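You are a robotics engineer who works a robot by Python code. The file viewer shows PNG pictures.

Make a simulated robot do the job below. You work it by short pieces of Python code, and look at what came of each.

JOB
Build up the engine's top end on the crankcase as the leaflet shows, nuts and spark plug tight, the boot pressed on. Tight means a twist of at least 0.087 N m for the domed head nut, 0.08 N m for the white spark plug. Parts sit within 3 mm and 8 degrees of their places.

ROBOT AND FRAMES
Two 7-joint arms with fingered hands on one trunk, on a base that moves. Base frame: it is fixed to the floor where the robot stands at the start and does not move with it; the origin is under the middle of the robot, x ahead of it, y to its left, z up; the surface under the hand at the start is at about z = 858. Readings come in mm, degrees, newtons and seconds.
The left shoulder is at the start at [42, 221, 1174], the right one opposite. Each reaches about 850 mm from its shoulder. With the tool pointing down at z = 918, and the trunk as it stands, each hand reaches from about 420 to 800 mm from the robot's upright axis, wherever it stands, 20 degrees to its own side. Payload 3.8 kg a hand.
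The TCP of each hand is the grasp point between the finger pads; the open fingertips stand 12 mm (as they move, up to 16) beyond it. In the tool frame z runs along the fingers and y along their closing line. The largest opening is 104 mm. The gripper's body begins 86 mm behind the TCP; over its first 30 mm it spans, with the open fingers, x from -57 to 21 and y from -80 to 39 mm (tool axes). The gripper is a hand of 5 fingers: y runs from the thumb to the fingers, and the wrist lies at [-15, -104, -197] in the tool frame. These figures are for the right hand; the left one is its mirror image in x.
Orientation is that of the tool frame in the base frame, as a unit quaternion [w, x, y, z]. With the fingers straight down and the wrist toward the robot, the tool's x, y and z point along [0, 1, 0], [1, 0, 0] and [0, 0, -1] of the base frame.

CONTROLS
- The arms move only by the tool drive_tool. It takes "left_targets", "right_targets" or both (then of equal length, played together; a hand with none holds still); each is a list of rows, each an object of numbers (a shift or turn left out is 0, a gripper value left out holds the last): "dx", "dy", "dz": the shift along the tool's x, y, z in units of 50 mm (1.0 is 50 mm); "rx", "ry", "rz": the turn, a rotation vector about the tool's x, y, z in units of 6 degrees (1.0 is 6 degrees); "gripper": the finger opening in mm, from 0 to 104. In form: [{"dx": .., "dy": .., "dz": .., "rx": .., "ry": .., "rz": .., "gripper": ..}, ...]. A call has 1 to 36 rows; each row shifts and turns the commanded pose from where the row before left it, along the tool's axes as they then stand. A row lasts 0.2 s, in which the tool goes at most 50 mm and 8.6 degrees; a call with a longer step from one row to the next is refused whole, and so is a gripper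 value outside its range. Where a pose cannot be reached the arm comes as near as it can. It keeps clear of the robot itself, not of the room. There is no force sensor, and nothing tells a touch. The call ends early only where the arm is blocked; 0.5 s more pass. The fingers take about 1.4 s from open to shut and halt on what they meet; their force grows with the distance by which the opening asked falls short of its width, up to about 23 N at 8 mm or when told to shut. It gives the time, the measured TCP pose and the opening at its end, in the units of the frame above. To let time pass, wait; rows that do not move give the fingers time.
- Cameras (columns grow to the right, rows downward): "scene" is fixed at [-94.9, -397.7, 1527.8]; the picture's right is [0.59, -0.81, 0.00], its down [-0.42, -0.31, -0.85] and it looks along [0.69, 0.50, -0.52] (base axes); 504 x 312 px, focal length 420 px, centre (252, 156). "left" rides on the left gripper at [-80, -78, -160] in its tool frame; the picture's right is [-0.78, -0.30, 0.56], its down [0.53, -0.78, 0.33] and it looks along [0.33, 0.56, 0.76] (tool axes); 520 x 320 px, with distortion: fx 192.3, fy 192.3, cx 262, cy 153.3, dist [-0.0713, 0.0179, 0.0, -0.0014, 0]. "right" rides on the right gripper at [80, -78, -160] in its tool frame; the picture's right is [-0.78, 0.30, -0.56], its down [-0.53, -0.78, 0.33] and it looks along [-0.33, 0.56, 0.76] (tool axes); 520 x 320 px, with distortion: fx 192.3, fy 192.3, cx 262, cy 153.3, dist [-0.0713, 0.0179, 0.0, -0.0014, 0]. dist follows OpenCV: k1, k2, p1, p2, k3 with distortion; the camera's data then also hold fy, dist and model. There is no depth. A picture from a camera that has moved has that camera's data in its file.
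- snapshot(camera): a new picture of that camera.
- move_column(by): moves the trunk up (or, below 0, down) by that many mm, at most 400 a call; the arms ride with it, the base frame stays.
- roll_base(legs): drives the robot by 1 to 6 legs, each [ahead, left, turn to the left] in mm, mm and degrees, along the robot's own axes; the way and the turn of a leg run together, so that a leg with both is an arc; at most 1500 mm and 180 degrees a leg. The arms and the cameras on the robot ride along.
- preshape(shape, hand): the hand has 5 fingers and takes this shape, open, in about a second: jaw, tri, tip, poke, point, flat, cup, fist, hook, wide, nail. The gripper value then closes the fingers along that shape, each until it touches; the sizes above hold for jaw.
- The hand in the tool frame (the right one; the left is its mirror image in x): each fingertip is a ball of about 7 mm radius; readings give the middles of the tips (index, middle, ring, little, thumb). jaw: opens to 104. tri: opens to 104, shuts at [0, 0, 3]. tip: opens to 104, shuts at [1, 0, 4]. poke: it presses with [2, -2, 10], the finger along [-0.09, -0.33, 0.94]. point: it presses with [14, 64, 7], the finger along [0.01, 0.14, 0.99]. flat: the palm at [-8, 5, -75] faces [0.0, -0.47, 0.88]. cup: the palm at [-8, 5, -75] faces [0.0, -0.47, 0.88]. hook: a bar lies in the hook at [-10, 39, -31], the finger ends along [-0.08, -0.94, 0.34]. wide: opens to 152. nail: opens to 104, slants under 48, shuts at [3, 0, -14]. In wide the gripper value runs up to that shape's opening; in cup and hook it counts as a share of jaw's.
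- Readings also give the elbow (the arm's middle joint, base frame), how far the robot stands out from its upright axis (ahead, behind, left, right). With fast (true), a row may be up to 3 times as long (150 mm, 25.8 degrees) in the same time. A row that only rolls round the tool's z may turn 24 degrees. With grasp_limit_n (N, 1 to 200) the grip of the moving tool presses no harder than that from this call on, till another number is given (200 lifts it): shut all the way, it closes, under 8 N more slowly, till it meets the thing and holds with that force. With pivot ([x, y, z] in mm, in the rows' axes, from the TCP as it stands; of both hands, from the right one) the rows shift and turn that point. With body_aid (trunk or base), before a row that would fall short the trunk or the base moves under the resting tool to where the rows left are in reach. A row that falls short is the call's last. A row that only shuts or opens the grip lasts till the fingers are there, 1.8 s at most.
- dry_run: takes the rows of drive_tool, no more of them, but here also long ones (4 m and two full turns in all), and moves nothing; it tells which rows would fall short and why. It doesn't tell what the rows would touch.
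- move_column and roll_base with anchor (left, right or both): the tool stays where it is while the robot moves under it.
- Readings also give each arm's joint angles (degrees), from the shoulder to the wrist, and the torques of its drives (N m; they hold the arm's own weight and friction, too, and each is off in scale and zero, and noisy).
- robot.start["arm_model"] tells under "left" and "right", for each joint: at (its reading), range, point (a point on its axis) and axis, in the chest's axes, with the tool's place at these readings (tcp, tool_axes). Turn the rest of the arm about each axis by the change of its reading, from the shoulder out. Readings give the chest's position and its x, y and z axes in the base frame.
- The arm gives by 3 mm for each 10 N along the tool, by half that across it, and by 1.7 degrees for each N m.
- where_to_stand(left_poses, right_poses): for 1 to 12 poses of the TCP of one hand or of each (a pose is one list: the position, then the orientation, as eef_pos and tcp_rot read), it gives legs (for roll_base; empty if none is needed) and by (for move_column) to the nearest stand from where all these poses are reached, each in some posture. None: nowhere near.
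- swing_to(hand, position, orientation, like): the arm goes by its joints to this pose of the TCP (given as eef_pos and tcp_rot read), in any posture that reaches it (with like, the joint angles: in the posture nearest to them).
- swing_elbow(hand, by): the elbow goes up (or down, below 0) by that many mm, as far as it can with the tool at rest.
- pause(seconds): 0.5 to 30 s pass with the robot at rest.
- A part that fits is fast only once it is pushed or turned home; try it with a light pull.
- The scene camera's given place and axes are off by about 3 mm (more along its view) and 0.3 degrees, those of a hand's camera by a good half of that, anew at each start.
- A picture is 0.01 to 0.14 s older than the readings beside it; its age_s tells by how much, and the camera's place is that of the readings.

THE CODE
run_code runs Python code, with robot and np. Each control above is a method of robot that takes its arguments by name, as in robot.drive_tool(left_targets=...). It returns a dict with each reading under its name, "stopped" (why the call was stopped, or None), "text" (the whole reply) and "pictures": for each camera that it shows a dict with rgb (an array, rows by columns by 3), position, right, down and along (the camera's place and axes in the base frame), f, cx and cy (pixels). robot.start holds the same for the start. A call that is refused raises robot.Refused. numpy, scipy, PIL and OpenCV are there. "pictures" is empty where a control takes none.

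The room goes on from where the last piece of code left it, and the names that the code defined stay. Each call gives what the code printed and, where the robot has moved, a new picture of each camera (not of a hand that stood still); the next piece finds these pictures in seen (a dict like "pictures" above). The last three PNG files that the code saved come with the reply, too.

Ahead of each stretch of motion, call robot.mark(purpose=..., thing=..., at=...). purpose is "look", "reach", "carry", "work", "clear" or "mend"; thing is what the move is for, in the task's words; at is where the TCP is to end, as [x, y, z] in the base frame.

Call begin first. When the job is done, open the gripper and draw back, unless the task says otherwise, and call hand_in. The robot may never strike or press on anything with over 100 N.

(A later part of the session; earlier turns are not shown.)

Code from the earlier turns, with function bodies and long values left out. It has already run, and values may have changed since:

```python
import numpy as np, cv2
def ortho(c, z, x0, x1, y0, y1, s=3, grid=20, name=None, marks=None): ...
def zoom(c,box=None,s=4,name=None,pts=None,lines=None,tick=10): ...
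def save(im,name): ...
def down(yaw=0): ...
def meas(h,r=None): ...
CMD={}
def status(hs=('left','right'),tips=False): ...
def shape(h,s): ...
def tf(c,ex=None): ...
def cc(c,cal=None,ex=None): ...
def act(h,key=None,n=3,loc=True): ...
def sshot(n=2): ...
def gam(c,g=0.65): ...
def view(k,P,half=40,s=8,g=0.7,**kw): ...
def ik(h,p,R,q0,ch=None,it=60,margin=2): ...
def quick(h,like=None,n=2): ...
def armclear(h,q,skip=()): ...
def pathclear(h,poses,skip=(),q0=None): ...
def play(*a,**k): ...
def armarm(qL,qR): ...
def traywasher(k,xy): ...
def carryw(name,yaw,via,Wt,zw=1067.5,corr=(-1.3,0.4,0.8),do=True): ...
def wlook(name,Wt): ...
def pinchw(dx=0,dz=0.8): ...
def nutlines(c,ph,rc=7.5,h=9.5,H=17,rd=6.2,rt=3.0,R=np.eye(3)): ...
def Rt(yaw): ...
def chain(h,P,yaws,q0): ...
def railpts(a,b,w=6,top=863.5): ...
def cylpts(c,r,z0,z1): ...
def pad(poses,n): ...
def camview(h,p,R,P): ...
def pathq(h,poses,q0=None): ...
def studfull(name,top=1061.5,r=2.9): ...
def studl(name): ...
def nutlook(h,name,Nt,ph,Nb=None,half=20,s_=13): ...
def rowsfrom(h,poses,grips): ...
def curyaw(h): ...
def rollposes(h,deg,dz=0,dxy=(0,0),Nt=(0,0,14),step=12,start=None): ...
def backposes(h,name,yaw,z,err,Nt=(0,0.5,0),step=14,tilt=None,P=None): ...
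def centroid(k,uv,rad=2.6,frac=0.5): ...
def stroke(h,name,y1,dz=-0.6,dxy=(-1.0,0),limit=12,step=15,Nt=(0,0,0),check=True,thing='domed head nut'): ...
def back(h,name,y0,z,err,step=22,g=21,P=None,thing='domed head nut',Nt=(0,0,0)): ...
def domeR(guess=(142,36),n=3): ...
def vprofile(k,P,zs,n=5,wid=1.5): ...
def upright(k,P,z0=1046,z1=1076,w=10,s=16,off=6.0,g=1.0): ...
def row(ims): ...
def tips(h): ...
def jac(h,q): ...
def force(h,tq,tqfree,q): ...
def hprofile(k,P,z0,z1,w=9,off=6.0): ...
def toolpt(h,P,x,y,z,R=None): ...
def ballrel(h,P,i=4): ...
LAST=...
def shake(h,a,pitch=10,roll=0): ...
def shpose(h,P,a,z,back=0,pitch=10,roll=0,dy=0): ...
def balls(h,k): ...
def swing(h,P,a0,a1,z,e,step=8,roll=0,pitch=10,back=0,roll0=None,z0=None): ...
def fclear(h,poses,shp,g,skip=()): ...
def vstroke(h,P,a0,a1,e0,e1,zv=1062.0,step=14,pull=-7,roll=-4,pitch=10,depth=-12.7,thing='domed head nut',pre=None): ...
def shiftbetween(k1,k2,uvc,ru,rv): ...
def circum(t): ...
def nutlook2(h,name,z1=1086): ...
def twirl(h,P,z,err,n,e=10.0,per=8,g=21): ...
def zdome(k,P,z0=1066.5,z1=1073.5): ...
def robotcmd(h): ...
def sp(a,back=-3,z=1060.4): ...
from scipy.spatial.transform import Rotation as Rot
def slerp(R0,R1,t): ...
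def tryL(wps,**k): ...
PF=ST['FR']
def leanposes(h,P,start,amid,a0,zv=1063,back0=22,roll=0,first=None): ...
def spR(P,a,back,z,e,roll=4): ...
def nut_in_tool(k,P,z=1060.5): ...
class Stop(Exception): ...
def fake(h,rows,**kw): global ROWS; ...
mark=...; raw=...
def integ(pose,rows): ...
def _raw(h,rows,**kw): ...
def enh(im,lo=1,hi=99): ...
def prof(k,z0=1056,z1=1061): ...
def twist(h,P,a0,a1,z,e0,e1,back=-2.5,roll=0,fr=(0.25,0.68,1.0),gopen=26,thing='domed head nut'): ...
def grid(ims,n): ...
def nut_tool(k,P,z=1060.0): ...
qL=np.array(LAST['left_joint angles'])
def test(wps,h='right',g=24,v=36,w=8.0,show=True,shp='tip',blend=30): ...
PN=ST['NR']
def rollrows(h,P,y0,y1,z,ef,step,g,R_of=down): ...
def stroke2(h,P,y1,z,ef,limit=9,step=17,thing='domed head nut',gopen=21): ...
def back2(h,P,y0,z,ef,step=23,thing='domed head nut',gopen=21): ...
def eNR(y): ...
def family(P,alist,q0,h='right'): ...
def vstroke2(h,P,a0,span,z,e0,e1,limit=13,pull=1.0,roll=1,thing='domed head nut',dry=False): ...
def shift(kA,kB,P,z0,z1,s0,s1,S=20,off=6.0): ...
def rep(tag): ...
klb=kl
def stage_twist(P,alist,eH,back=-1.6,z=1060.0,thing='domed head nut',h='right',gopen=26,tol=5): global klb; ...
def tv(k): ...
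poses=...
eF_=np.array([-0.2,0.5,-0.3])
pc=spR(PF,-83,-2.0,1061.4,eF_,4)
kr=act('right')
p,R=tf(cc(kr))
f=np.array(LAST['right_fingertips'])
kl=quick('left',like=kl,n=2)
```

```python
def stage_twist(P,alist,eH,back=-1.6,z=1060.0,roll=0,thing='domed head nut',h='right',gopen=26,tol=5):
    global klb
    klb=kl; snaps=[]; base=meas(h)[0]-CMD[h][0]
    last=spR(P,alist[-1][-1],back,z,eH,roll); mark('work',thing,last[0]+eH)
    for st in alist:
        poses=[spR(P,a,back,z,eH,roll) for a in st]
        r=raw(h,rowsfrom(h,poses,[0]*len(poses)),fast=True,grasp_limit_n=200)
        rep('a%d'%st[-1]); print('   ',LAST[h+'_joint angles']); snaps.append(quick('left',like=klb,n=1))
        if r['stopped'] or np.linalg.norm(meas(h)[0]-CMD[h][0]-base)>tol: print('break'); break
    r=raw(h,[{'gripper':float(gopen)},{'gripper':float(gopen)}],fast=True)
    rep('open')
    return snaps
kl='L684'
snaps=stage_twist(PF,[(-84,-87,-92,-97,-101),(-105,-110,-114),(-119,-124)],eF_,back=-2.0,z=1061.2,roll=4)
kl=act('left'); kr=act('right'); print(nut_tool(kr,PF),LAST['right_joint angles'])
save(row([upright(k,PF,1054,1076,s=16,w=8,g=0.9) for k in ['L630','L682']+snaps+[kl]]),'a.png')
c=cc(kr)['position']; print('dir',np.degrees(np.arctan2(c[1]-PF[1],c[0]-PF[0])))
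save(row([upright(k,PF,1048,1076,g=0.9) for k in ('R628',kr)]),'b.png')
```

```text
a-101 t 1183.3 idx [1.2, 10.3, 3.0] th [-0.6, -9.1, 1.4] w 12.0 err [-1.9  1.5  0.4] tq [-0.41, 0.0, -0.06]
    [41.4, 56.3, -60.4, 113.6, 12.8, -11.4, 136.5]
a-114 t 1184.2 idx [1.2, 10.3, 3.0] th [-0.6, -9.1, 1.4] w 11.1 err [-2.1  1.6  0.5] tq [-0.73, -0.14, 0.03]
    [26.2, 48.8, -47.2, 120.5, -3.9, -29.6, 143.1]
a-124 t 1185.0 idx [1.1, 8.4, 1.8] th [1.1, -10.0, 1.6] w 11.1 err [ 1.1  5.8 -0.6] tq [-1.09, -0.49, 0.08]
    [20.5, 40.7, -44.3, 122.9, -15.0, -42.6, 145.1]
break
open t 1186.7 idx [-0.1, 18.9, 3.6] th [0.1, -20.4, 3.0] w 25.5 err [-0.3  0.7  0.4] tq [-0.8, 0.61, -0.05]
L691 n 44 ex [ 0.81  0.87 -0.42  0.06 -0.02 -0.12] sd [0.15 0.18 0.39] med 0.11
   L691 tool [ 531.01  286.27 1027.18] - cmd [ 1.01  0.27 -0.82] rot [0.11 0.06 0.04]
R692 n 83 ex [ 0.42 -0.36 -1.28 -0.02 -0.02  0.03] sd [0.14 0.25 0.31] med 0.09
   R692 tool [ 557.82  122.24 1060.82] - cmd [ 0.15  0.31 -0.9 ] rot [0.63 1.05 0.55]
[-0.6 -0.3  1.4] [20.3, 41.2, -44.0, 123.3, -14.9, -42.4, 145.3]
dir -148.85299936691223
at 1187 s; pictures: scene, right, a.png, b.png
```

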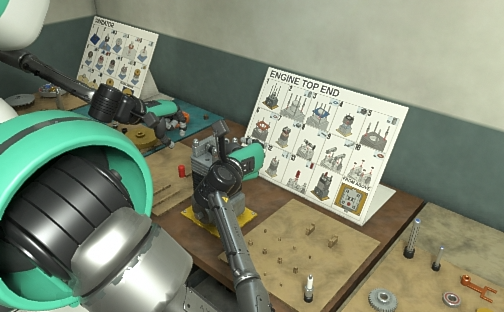

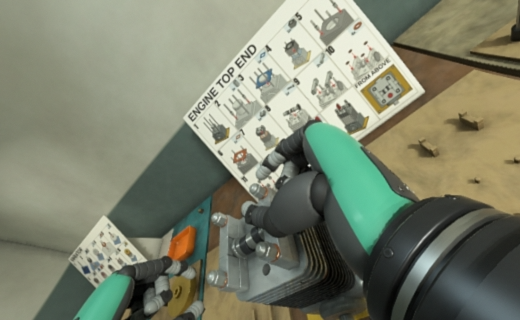

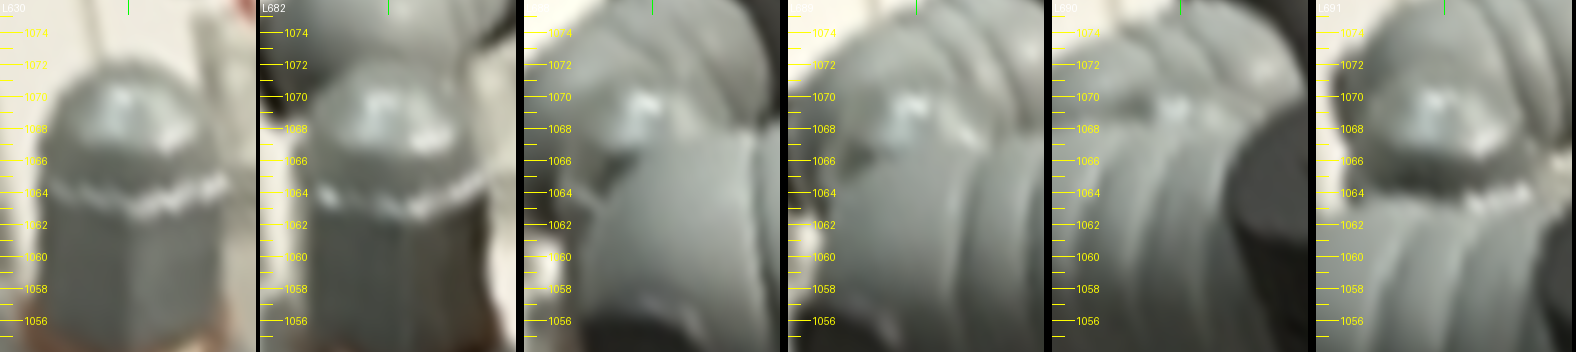

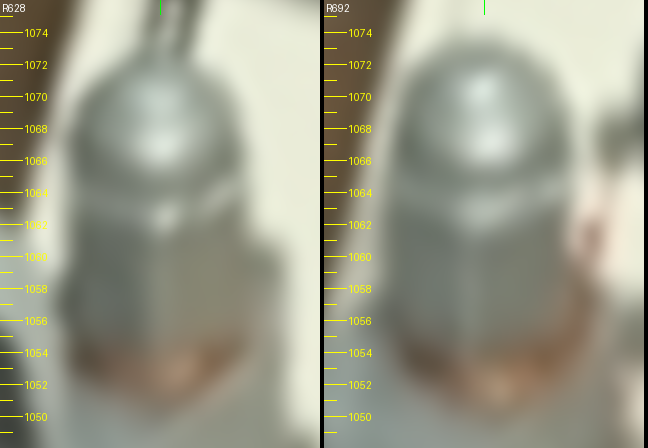

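```python
eG=np.array([0.0,0.4,-0.8])
poses=[spR(PF,a,-2.0,1061.2,eG,4) for a in (-119,-110,-102,-98)]
mark('reach','domed head nut',poses[-1][0]+eG)
r=raw('right',rowsfrom('right',poses,[26]*4),fast=True)
kl=act('left'); kr=act('right'); print(nut_tool(kr,PF),LAST['right_joint angles'])
save(row([upright(k,PF,1052,1076,s=20,w=8,g=0.9) for k in ['L597','L630','L691',kl]]),'a.png')
c=cc(kr)['position']; print('dir',np.degrees(np.arctan2(c[1]-PF[1],c[0]-PF[0])))
save(row([upright(k,PF,1048,1076,g=0.9) for k in ('R620','R677',kr)]),'b.png')
```

```text
L693 n 40 ex [ 0.88  1.01 -0.45  0.05 -0.01 -0.12] sd [0.16 0.19 0.39] med 0.11
   L693 tool [ 531.08  286.31 1027.15] - cmd [ 1.08  0.31 -0.85] rot [0.1  0.08 0.03]
R694 n 74 ex [ 0.23  0.68 -0.17 -0.   -0.12  0.01] sd [0.11 0.19 0.24] med 0.11
   R694 tool [ 558.03  121.48 1060.63] - cmd [ 0.02 -0.35 -1.6 ] rot [0.56 1.1  0.46]
[-0.3 -0.1  2.1] [46.0, 57.4, -65.0, 111.5, 19.4, -7.0, 132.0]
dir -122.81191194597527
at 1188 s; pictures: scene, right, a.png, b.png
```

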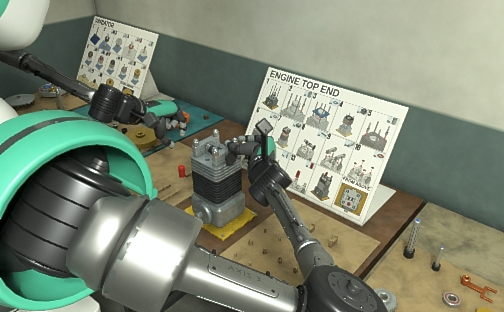

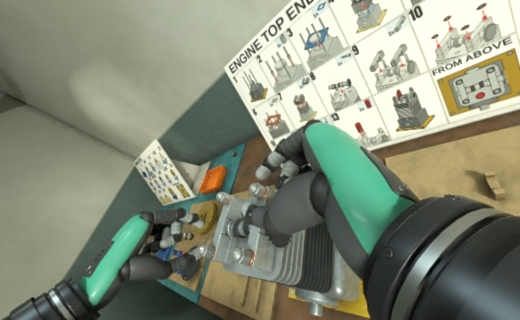

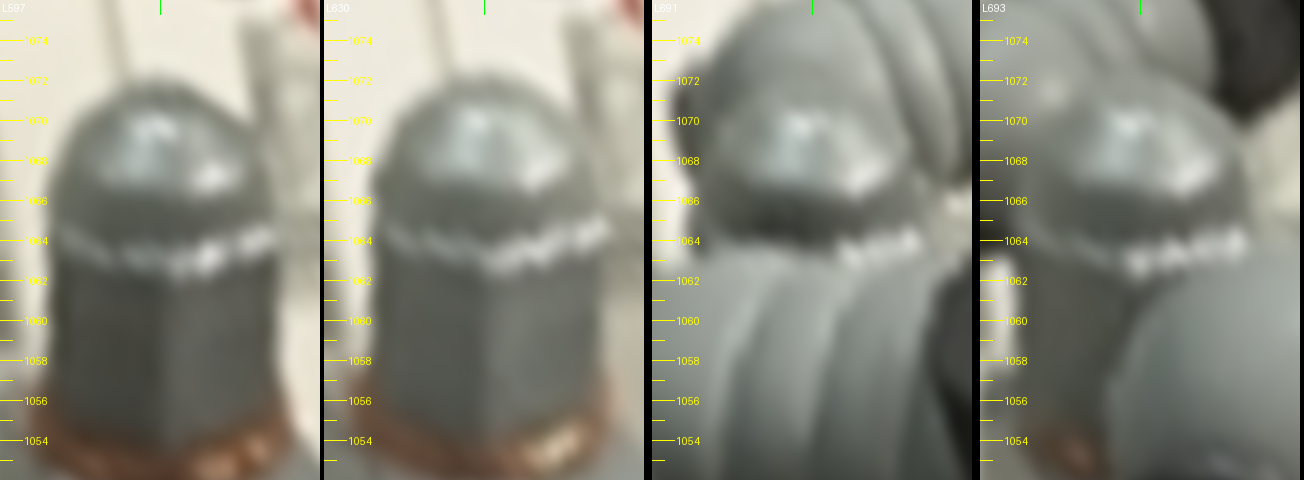

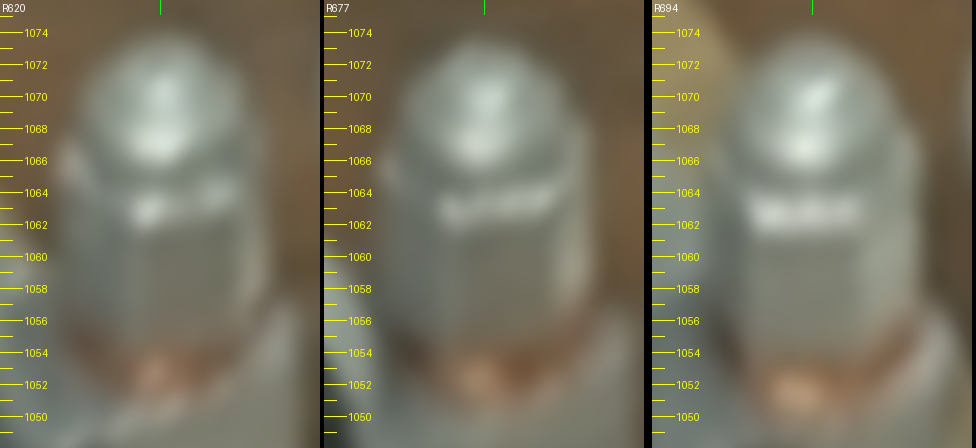

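```python
kLb,kRb=kl,kr
eG=np.array([0.0,-0.2,-1.4])
pc=spR(PF,-96,-1.2,1061.0,eG,4)
mark('work','domed head nut',pc[0]+eG)
r=raw('right',rowsfrom('right',[pc,pc],[17,14])+[{}],grasp_limit_n=200)
rep('near'); kr=act('right'); print(nut_tool(kr,PF))
p,R=tf(cc(kr)); f=np.array(LAST['right_fingertips']); print('idx',np.round(p+R@f[0],1),'th',np.round(p+R@f[4],1))
```

```text
near t 1189.3 idx [2.4, 9.9, 3.5] th [-0.1, -12.3, 2.5] w 15.2 err [ 0.2 -0.4 -1.5] tq [-0.17, 0.85, 0.03]
R695 n 71 ex [-0.04  0.16  0.31 -0.07 -0.04  0.02] sd [0.12 0.23 0.29] med 0.10
   R695 tool [ 558.16  121.36 1061.61] - cmd [ 0.19 -0.28 -1.15] rot [0.57 1.27 0.75]
[-1.2 -0.   2.4]
idx [ 568.5  124.2 1062.5] th [ 546.2  125.1 1062.2]
at 1189 s; pictures: scene, right
```

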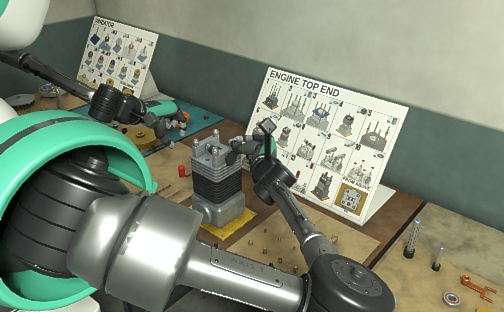

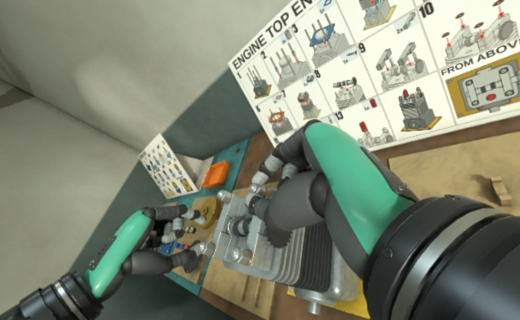

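```python
kl=kLb
snaps=stage_twist(PF,[(-97,-100,-105,-110),(-115,-120)],eG,back=-1.3,z=1060.2,roll=4)
kl=act('left'); kr=act('right'); print(nut_tool(kr,PF),LAST['right_joint angles'])
save(row([upright(k,PF,1052,1076,s=20,w=8,g=0.9) for k in ['L630','L691',kLb,kl]]),'a.png')
c=cc(kr)['position']; print('dir',np.degrees(np.arctan2(c[1]-PF[1],c[0]-PF[0])))
save(row([upright(k,PF,1048,1076,g=0.9) for k in ('R628','R692',kr)]),'b.png')
```

```text
a-110 t 1190.6 idx [0.9, 10.5, 2.6] th [-0.8, -10.4, 1.2] w 11.1 err [-1.6 -0.2  1.2] tq [-0.6, 0.11, -0.06]
    [27.8, 50.6, -47.6, 118.9, 2.4, -24.2, 138.8]
a-120 t 1191.4 idx [0.9, 10.5, 2.6] th [-0.8, -10.4, 1.2] w 11.2 err [-1.8  0.   1.2] tq [-0.66, 0.06, -0.13]
    [20.4, 43.4, -42.6, 122.8, -8.9, -37.1, 141.4]
open t 1193.1 idx [-0.3, 19.9, 3.8] th [0.1, -20.7, 2.9] w 26.8 err [-0.8 -1.   0.3] tq [-0.68, 0.66, -0.1]
L698 n 43 ex [ 0.7   1.3  -0.23  0.05 -0.02 -0.11] sd [0.15 0.19 0.39] med 0.10
   L698 tool [ 531.    286.3  1027.17] - cmd [ 1.    0.3  -0.83] rot [0.1  0.06 0.05]
R699 n 81 ex [ 0.17  0.46 -1.12 -0.05 -0.02  0.07] sd [0.14 0.25 0.32] med 0.09
   R699 tool [ 556.57  121.46 1061.08] - cmd [-0.63 -0.53 -0.87] rot [0.39 1.2  0.58]
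[-0.6  0.5  2.7] [20.3, 43.2, -42.6, 122.8, -9.2, -37.4, 141.5]
dir -144.9105877204466
at 1193 s; pictures: scene, right, a.png, b.png
```

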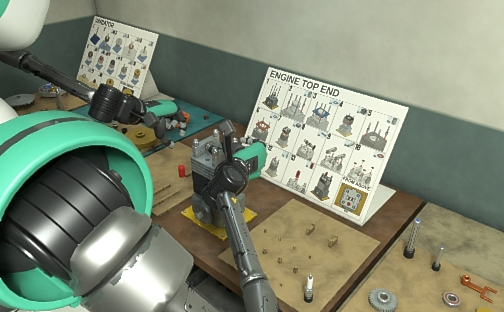

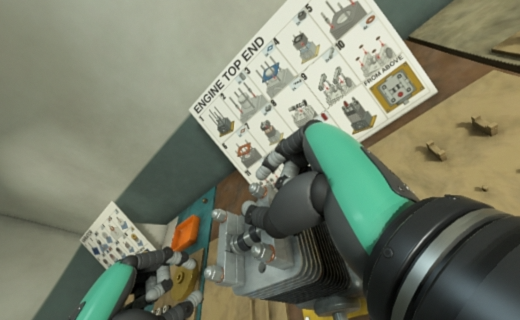

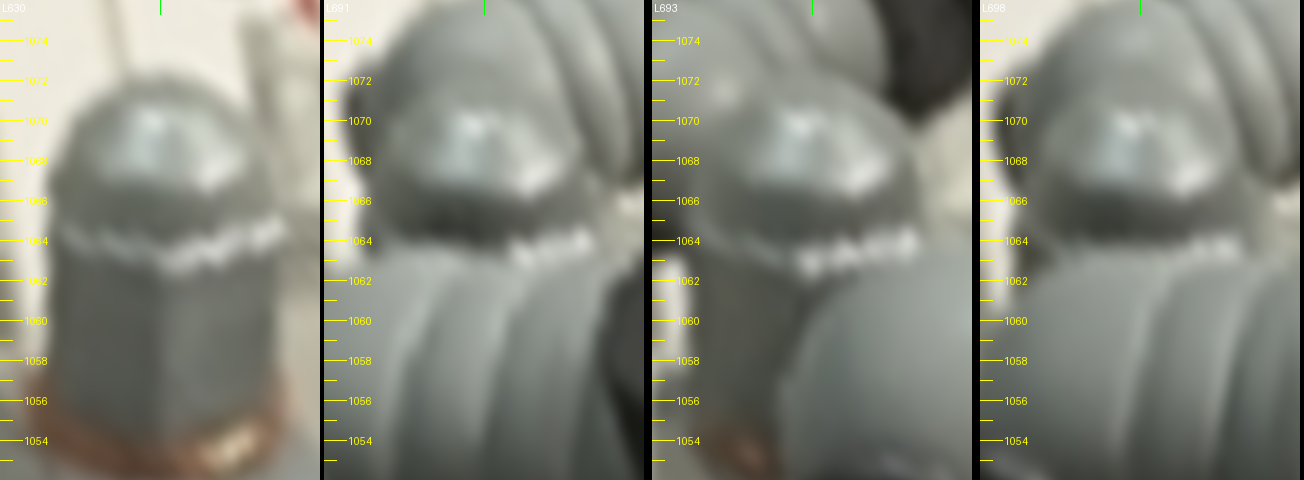

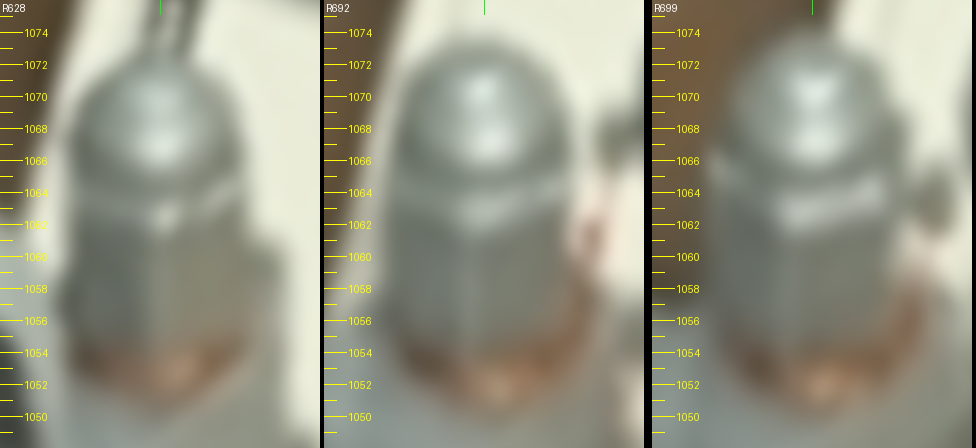

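```python
eG=np.array([-0.1,-0.4,-1.2])
poses=[spR(PF,a,-1.2,1061.0,eG,4) for a in (-116,-108,-102,-100)]
mark('clear','domed head nut',poses[-1][0]+eG)
r=raw('right',rowsfrom('right',poses,[28]*4),fast=True)
kl=act('left'); kr=act('right'); print(nut_tool(kr,PF),LAST['right_joint angles'])
save(row([upright(k,PF,1052,1076,s=20,w=8,g=0.9) for k in ['L597','L630',kLb,kl]]),'a.png')
c=cc(kr)['position']; print('dir',np.degrees(np.arctan2(c[1]-PF[1],c[0]-PF[0])))
save(row([upright(k,PF,1048,1076,g=0.9) for k in ('R677',kRb,kr)]),'b.png')
```

```text
L700 n 40 ex [ 0.7   1.41 -0.07  0.05 -0.02 -0.12] sd [0.16 0.19 0.39] med 0.11
   L700 tool [ 531.2   286.41 1027.13] - cmd [ 1.2   0.41 -0.87] rot [0.1  0.07 0.05]
R701 n 74 ex [ 0.1  -0.62 -0.37  0.02 -0.13  0.05] sd [0.12 0.2  0.24] med 0.09
   R701 tool [ 557.6   121.98 1061.13] - cmd [-0.33  0.12 -1.44] rot [0.94 1.12 0.55]
[-0.8  0.4  1.8] [40.7, 56.0, -59.4, 113.0, 18.4, -10.1, 130.8]
dir -124.76943408372891
at 1194 s; pictures: scene, right, a.png, b.png
```

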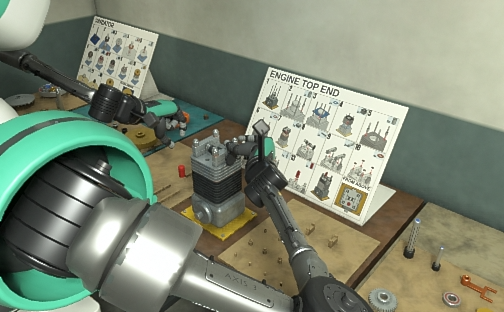

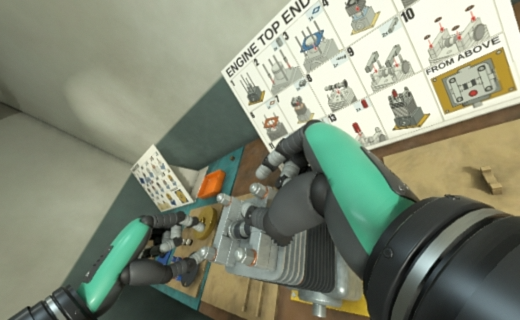

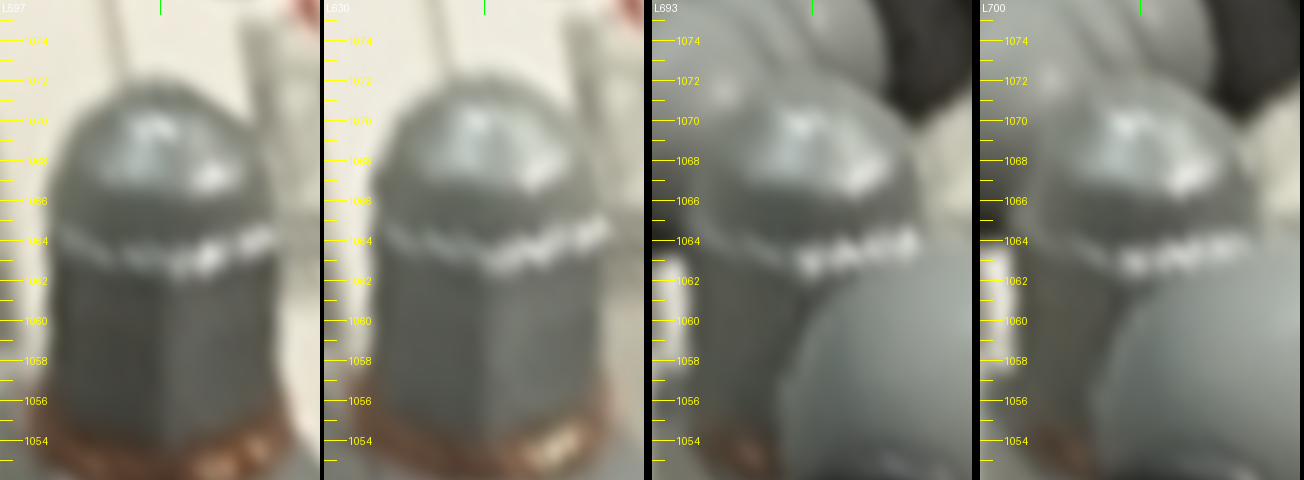

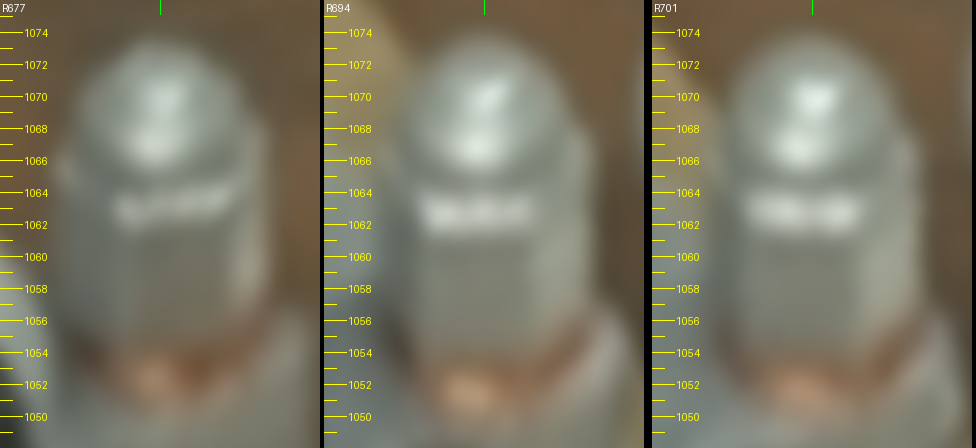

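```python
PP=np.array([427.5,-156.])
ks_=['R631','R632','R633','R656','R662']
for k in ks_:
    c=cc(k)['position']; print(k,np.round(c),'dir',round(np.degrees(np.arctan2(c[1]-PP[1],c[0]-PP[0]))),'dist',round(np.hypot(*(c[:2]-PP))))
save(row([upright(k,PP,850,950,w=18,s=7,off=0,g=0.9) for k in ks_]),'a.png')
save(row([zoom(gam(k,1.0),b,s=6) for k,b in [('R673',(315,115,420,185))]]),'b.png')
```

```text
R631 [ 481. -228. 1079.] dir -53 dist 90
R632 [ 480. -226. 1035.] dir -53 dist 87
R633 [ 480. -227. 1062.] dir -53 dist 88
R656 [ 334.  158. 1172.] dir 107 dist 328
R662 [ 340.  189. 1167.] dir 104 dist 356
at 1194 s; pictures: a.png, b.png
```

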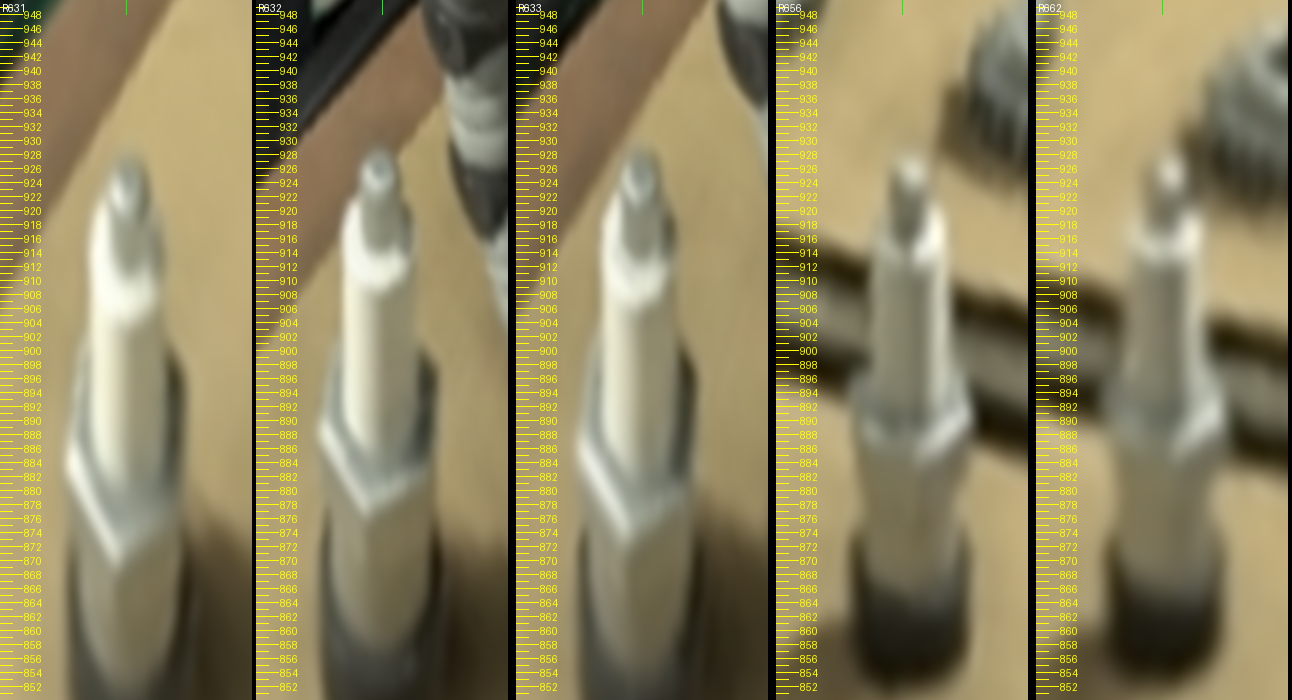

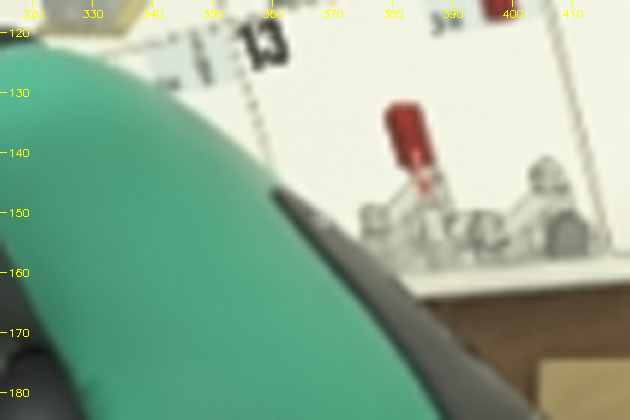

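```python
for k in ('R598','R636','R584','R577'):
    print(k,np.round(cc(k)['position']))
save(row([ortho(gam('R598',1.3),z,470,580,105,210,s=6,grid=10) for z in (1025,1040)]),'a.png')
save(row([ortho(gam('R636',0.8),z,470,580,105,210,s=6,grid=10) for z in (1037,1053)]),'b.png')
save(view('L630',np.array([510,158,1040.]),half=62,s=8,g=0.8),'c.png')
```

```text
R598 [ 489.  156. 1272.]
R636 [ 610.  140. 1239.]
R584 [ 448.  127. 1229.]
R577 [ 448.  125. 1245.]
at 1194 s; pictures: a.png, b.png, c.png
```

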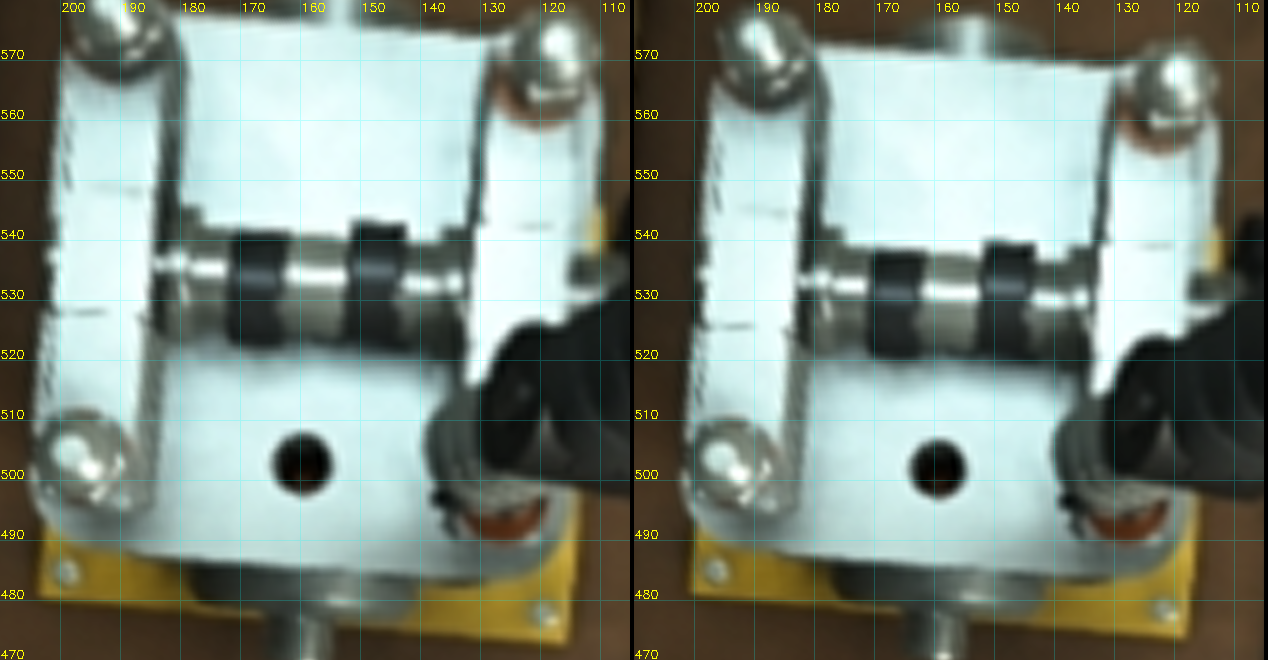

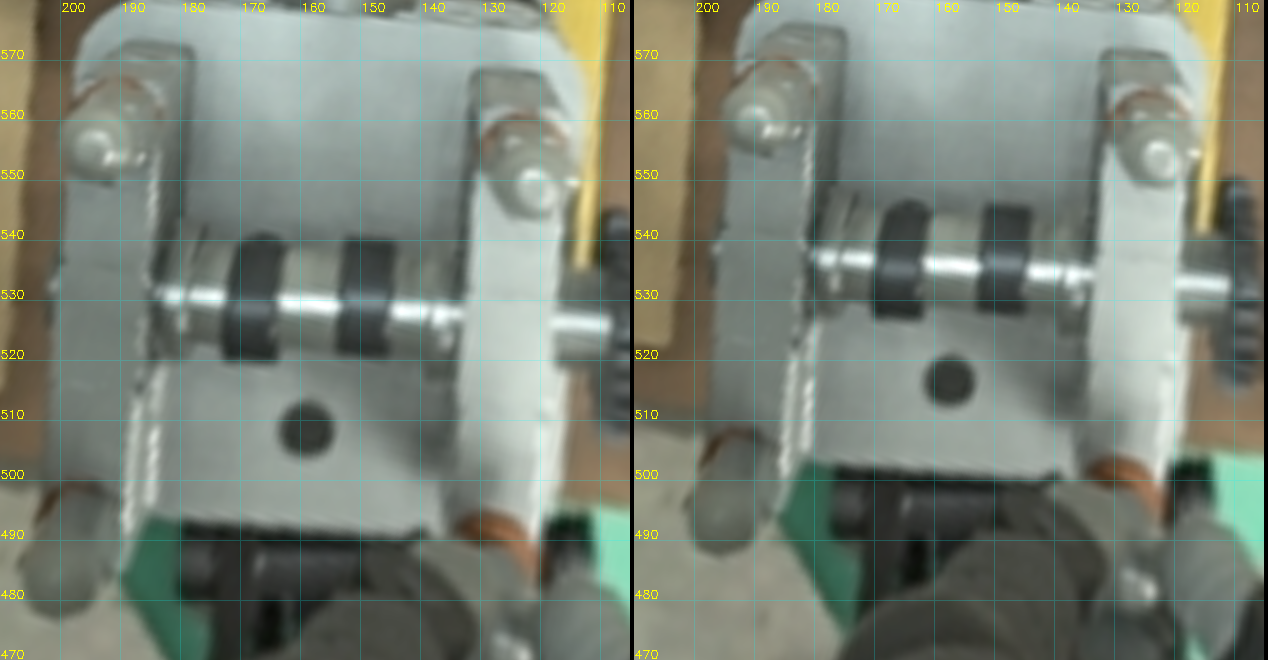

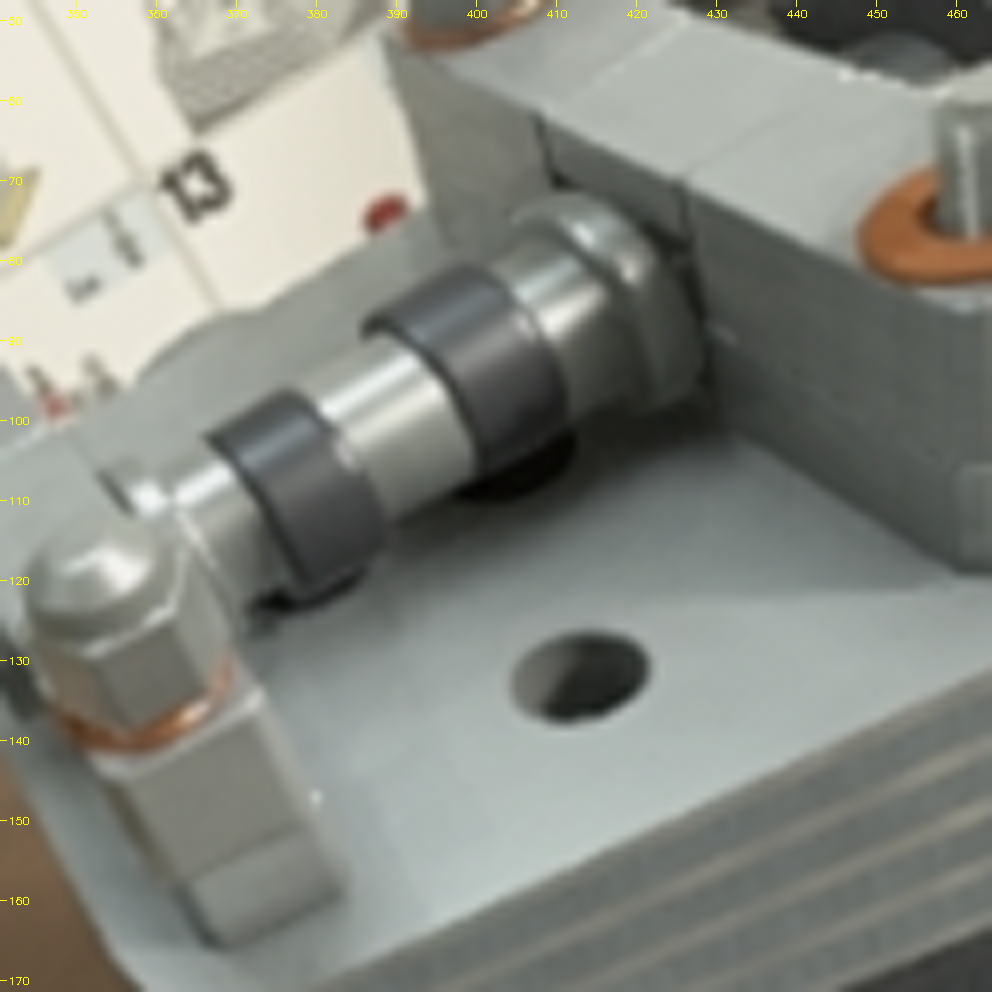

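```python
HOLE=np.array([502.4,159.2])
def Rl(a,pit): return shpose('right',PF,a,1060,0,pit,0)[1]
wps=[shpose('right',PF,-94,1069,30,14,2),shpose('right',PF,-62,1082,70,36,0),(np.array([530,10,1095.]),Rl(-22,68)),(np.array([490,-60,1065.]),down(-265)),(np.array([440,-140,1005.]),down(-200)),(np.array([*PP,955.]),down(-150))]
poses,qs=test(wps,g=28,v=30,w=10,blend=20)
print(pathclear('right',poses)[0],[ (round(x[0]),x[1]) for x in fclear('right',poses,'tip',28,skip=('sFR',))],[armarm(qL,q) for q in qs[::3]])
q=qs[-1]
for y in (-150,-100,-50,0,38):
    q,e=ik('right',np.array([*PP,915.]),down(y),q); print(y,np.round(q),armclear('right',q,skip=('plug',))[:2])
```

```text
27 every row is in reach
      [ 48.  60. -66. 113.  22.  -6. 129.]
      [ 119.   45. -138.   87.   14.   37.  149.]
      [ 123.   38. -140.   78.   -3.   58.  133.]
      [ 130.   47. -143.   90.  -21.   61.  106.]
      [ 126.   51. -141.   89.  -30.   77.   72.]
      [ 120.   48. -140.   87.  -42.   92.   40.]
      [ 118.   43. -142.   93.  -60.   93.   14.]
      [ 118.   43. -143.   97.  -66.   91.    8.]
(80.5, 'body', 'camshaft', 0, 0.0) [(8, 'camshaft'), (19, 'camshaft'), (34, 'camshaft'), (49, 'camshaft'), (64, 'camshaft'), (73, 'camshaft'), (75, 'barR'), (70, 'camshaft'), (68, 'camshaft'), (70, 'camshaft'), (78, 'camshaft'), (88, 'camshaft'), (103, 'camshaft'), (118, 'camshaft'), (132, 'camshaft'), (125, 'plug'), (112, 'plug'), (100, 'plug'), (88, 'plug'), (74, 'plug'), (63, 'plug'), (52, 'plug'), (41, 'plug'), (31, 'plug'), (23, 'plug'), (18, 'plug'), (14, 'plug')] [128, 164, 185, 191, 208, 221, 246, 273, 266]
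-150 [ 112.   40. -143.   94.  -68.   87.    8.] [(161.4, 'wrist', 'camshaft'), (173.7, 'wrist', 'sNR')]
-100 [ 116.   45. -144.  113. -100.   85.  -16.] [(156.2, 'wrist', 'camshaft'), (159.9, 'wrist', 'sNR')]
-50 [ 115.   67. -144.  130. -140.   78.  -54.] [(140.7, 'camera', 'camshaft'), (147.9, 'camera', 'head')]
0 [ 118.   93. -144.  130. -145.   45. -119.] [(211.2, 'body', 'nb'), (218.2, 'camera', 'head')]
38 [ -30.  128.  -14.  119. -125.   -7. -140.] [(202.5, 'body', 'nb'), (230.4, 'body', 'camshaft')]
at 1194 s; pictures: scene
```

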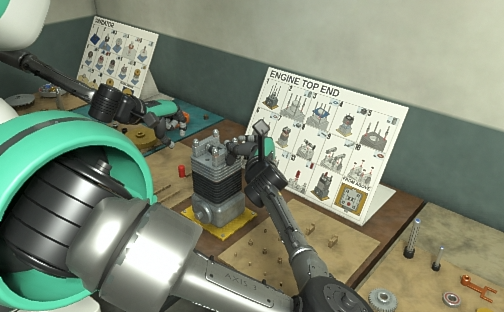

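```python
mark('reach','white spark plug',poses[-1][0])
r=raw('right',rowsfrom('right',poses,[28]*len(poses)),fast=True)
status()
if not r['stopped']:
    shape('right','tri')
    kr=act('right',loc=False)
    save(row([upright(kr,PP,850,950,w=18,s=7,off=0,g=0.9),upright('R631',PP,850,950,w=18,s=7,off=0,g=0.9)]),'a.png')
    c=cc(kr)['position']; print('dir',np.degrees(np.arctan2(c[1]-PP[1],c[0]-PP[0])))
kl=act('left')
save(row([upright(k,PF,1050,1076,s=18,w=8,g=0.9) for k in ['L597','L630',kl]]+[upright(k,PN,1050,1076,s=18,w=8,g=0.9) for k in ['L650',kl]]),'b.png')
```

```text
left pos [ 530.3  285.  1027.3] err [ 0.3 -1.  -0.7] rot err [-0.15 -0.03 -0.11] grip 26.2 tip q [ 102.   52. -116.  130.   22.  -70.   98.]
right pos [ 427.3 -157.7  955.8] err [-0.2 -1.7  0.8] rot err [0.35 1.52 0.77] grip 28.8 tip q [ 106.   50. -125.   95.  -76.  102.   10.]
t 1200.2 stopped None
right pos [ 427.4 -157.5  956.1] err [-0.1 -1.5  1.1] rot err [0.35 1.52 0.67] grip 95.4 tri q [ 106.   50. -125.   95.  -76.  102.   10.]
   tips [[6.9, 57.5, 2.8], [-10.5, 53.4, 5.3], [-24.7, -6.9, -55.0], [-36.1, -8.2, -62.1], [-0.1, -58.8, 2.2]]
t 1201.1 stopped None
   R702 tool [ 427.4 -157.5  956.1] - cmd [-0.1 -1.5  1.1] rot [-0.04  1.39  0.61]
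dir -15.686678772547156
L703 n 46 ex [ 0.57  0.95  0.01  0.08 -0.01 -0.05] sd [0.16 0.16 0.39] med 0.12
   L703 tool [ 530.87  285.95 1027.31] - cmd [ 0.87 -0.05 -0.69] rot [0.13 0.08 0.1 ]
at 1204 s; pictures: scene, right, a.png, b.png
```

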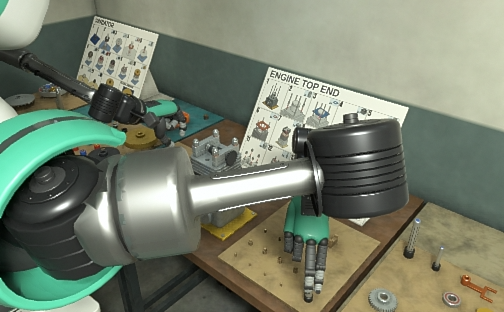

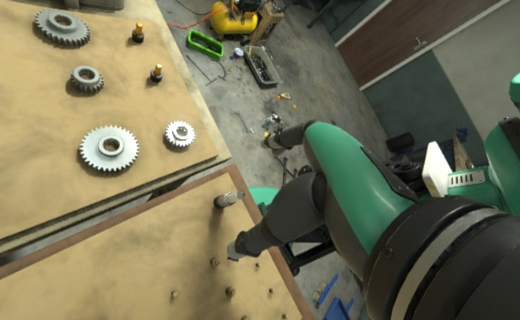

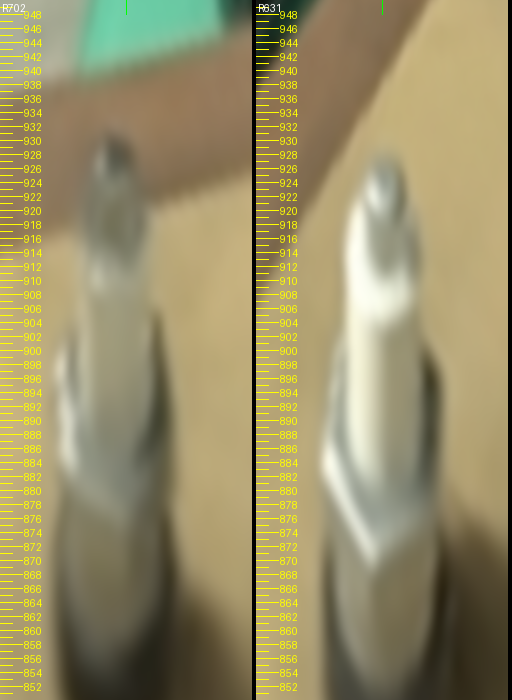

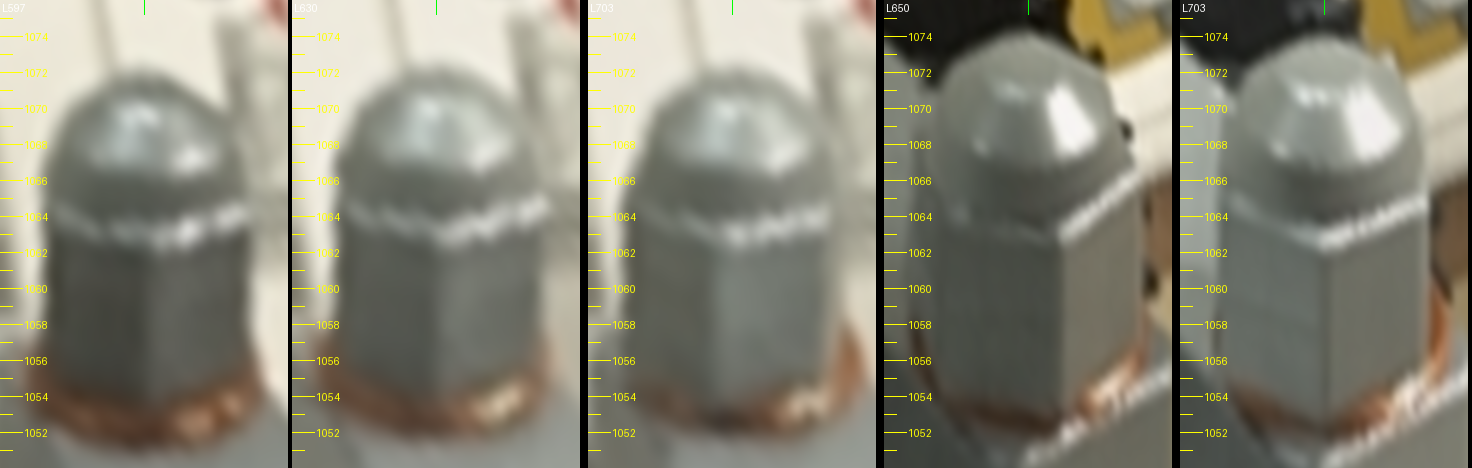

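```python
pm,Rm=meas('right')
CMD['right']=(CMD['right'][0],Rm@Rot.from_rotvec(np.radians([0.25,-0.2,-0.3])).as_matrix())
status()
def circ(c,z,r,n=25,ph=0): return np.array([[c[0]+r*np.cos(a+ph),c[1]+r*np.sin(a+ph),z] for a in np.linspace(0,2*np.pi,n)])
def pluglines(c,z0=871.0,ph=0):
    # z0: shoulder height
    return [circ(c,z0,7.2),circ(c,z0+20.5,8.6,7,np.radians(ph)),circ(c,z0+46,5.2),circ(c,z0+55,2.8)]
ims=[]
for k,c,ph in [(kr,(425.5,-157.0),-35),('R631',(427.8,-155.8),-57),('R632',(427.5,-156),-57)]:
    ims.append(view(k,np.array([*c,895.]),half=22,s=10,g=0.9,lines=pluglines(c,ph=ph)+[circ(c,858,8.7)]))
save(row(ims),'a.png')
```

```text
left pos [ 530.3  285.  1027.3] err [ 0.3 -1.  -0.7] rot err [-0.15 -0.03 -0.11] grip 26.2 tip q [ 102.   52. -116.  130.   22.  -70.   98.]
right pos [ 427.4 -157.5  956.1] err [-0.1 -1.5  1.1] rot err [-0.31  0.11 -0.29] grip 95.4 tri q [ 106.   50. -125.   95.  -76.  102.   10.]
t 1201.1 stopped None
at 1204 s; pictures: a.png
```

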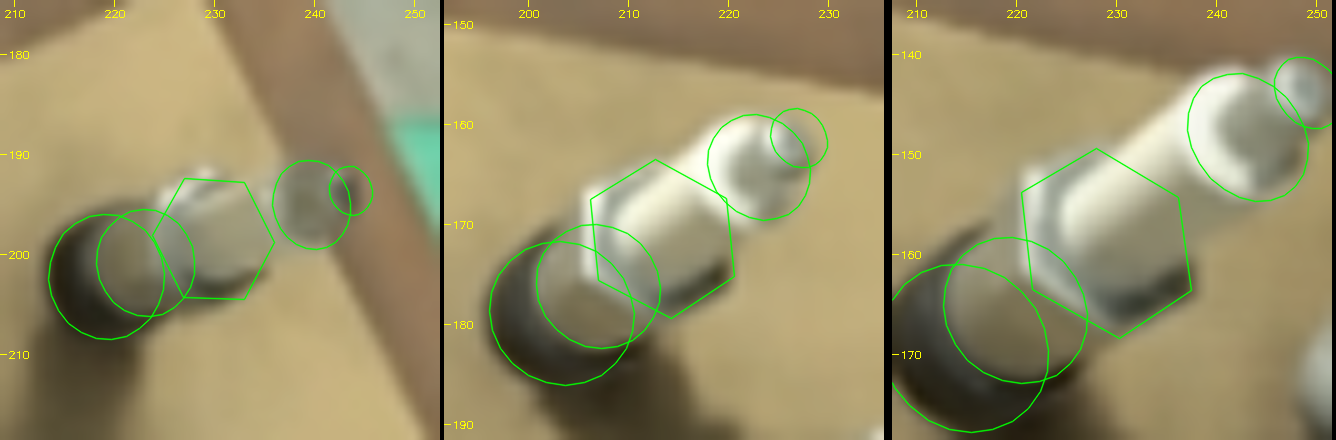

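```python
PP=np.array([425.6,-157.0])
p0,R0=CMD['right']; err=meas('right')[0]-p0
Rg=down(-150)
tgt=np.array([*PP,914.5])-err-Rg@np.array([0,0.3,0])
zs=[952,947,941,933,925,918,tgt[2],tgt[2]]
gs=[70,50,32,22,22,22,22,22]
poses=[(np.array([*(p0[:2]+(tgt[:2]-p0[:2])*min(1,(i+1)/3)),z]),Rg) for i,z in enumerate(zs)]
mark('reach','white spark plug',tgt+err)
r=play({'right':poses},{'right':gs})
rep('at plug')
kr=act('right',loc=False); print(nut_tool(kr,PP,911))
save(row([view(kr,np.array([*PP,900.]),half=28,s=10,g=0.9,lines=pluglines(PP,870,-35)),view(kr,np.array([*PP,900.]),half=28,s=10,g=0.9)]),'a.png')
```

```text
right pos [ 426.5 -156.1  913.6] err [ 0.54 -0.75  0.2 ] rot err [-0.27 -0.24 -0.36] grip 22.3 tri q [ 102.   48. -127.   94.  -78.   96.   11.]
t 1207.0 stopped None
at plug t 1207.0 idx [7.4, 14.5, 2.4] th [0.9, -11.4, 1.0] w 22.3 err [ 0.5 -0.7  0.2] tq [0.07, 0.75, 0.02]
   R704 tool [ 426.5 -156.1  913.6] - cmd [ 0.54 -0.75  0.2 ] rot [-0.44 -0.3  -0.52]
[0.3 1.2 2.6]
at 1207 s; pictures: scene, right, a.png
```

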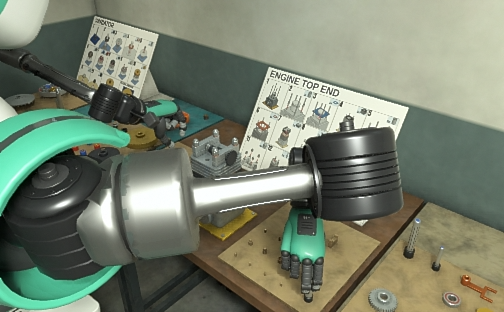

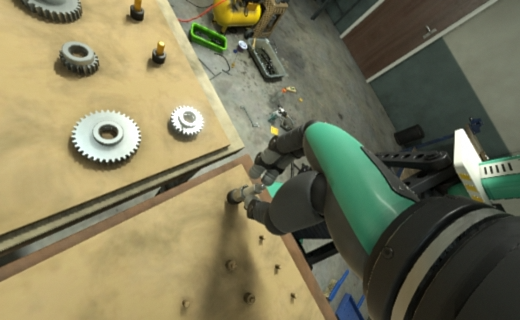

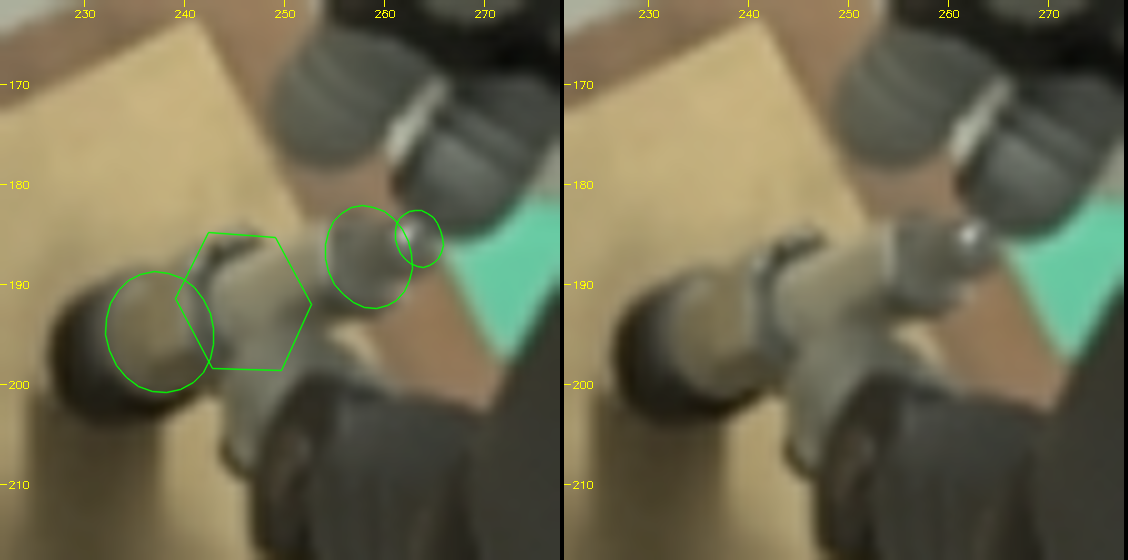

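```python
p0,R0=CMD['right']
mark('reach','white spark plug',meas('right')[0])
r=play({'right':[(p0,R0)]*4},{'right':[0]*4},grasp_limit_n=7)
print(LAST['right_fingertips'])
poses=[(p0+np.array([0,0,z]),R0) for z in (4,11,19,28,36)]
mark('carry','white spark plug',poses[-1][0])
r=play({'right':poses},{'right':[0]*5})
print(LAST['right_fingertips'],circum(LAST['right_fingertips']))
kr=act('right',loc=False)
p,R=meas('right')
save(row([view(kr,p+R[:,2]*25,half=32,s=9,g=0.9)]),'a.png')
ksc=sshot(); save(view(ksc,p+R[:,2]*35,half=32,s=9,g=0.9),'b.png')
```

```text
right pos [ 426.5 -156.2  913.5] err [ 0.54 -0.85  0.1 ] rot err [-0.27 -0.24 -0.36] grip 0.9 tri q [ 102.   48. -127.   94.  -78.   96.   11.]
t 1209.0 stopped None
[[8.6, 8.5, 4.0], [-8.6, 7.8, 4.4], [-24.6, -7.3, -61.5], [-36.0, -8.4, -67.5], [0.2, -7.8, 3.4]]
right pos [ 425.3 -156.2  949.4] err [-0.66 -0.85  0.  ] rot err [-0.27 -0.24 -0.36] grip 0.7 tri q [ 106.   50. -126.   97.  -76.  100.   12.]
t 1210.4 stopped None
[[8.6, 8.5, 4.0], [-8.6, 7.8, 4.4], [-24.7, -4.3, -64.2], [-37.1, -6.3, -70.4], [0.2, -7.8, 3.4]] [0.23 2.5 ]
   R705 tool [ 425.3 -156.2  949.4] - cmd [-0.66 -0.85  0.  ] rot [-0.42 -0.37 -0.47]
at 1210 s; pictures: scene, right, a.png, b.png
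```

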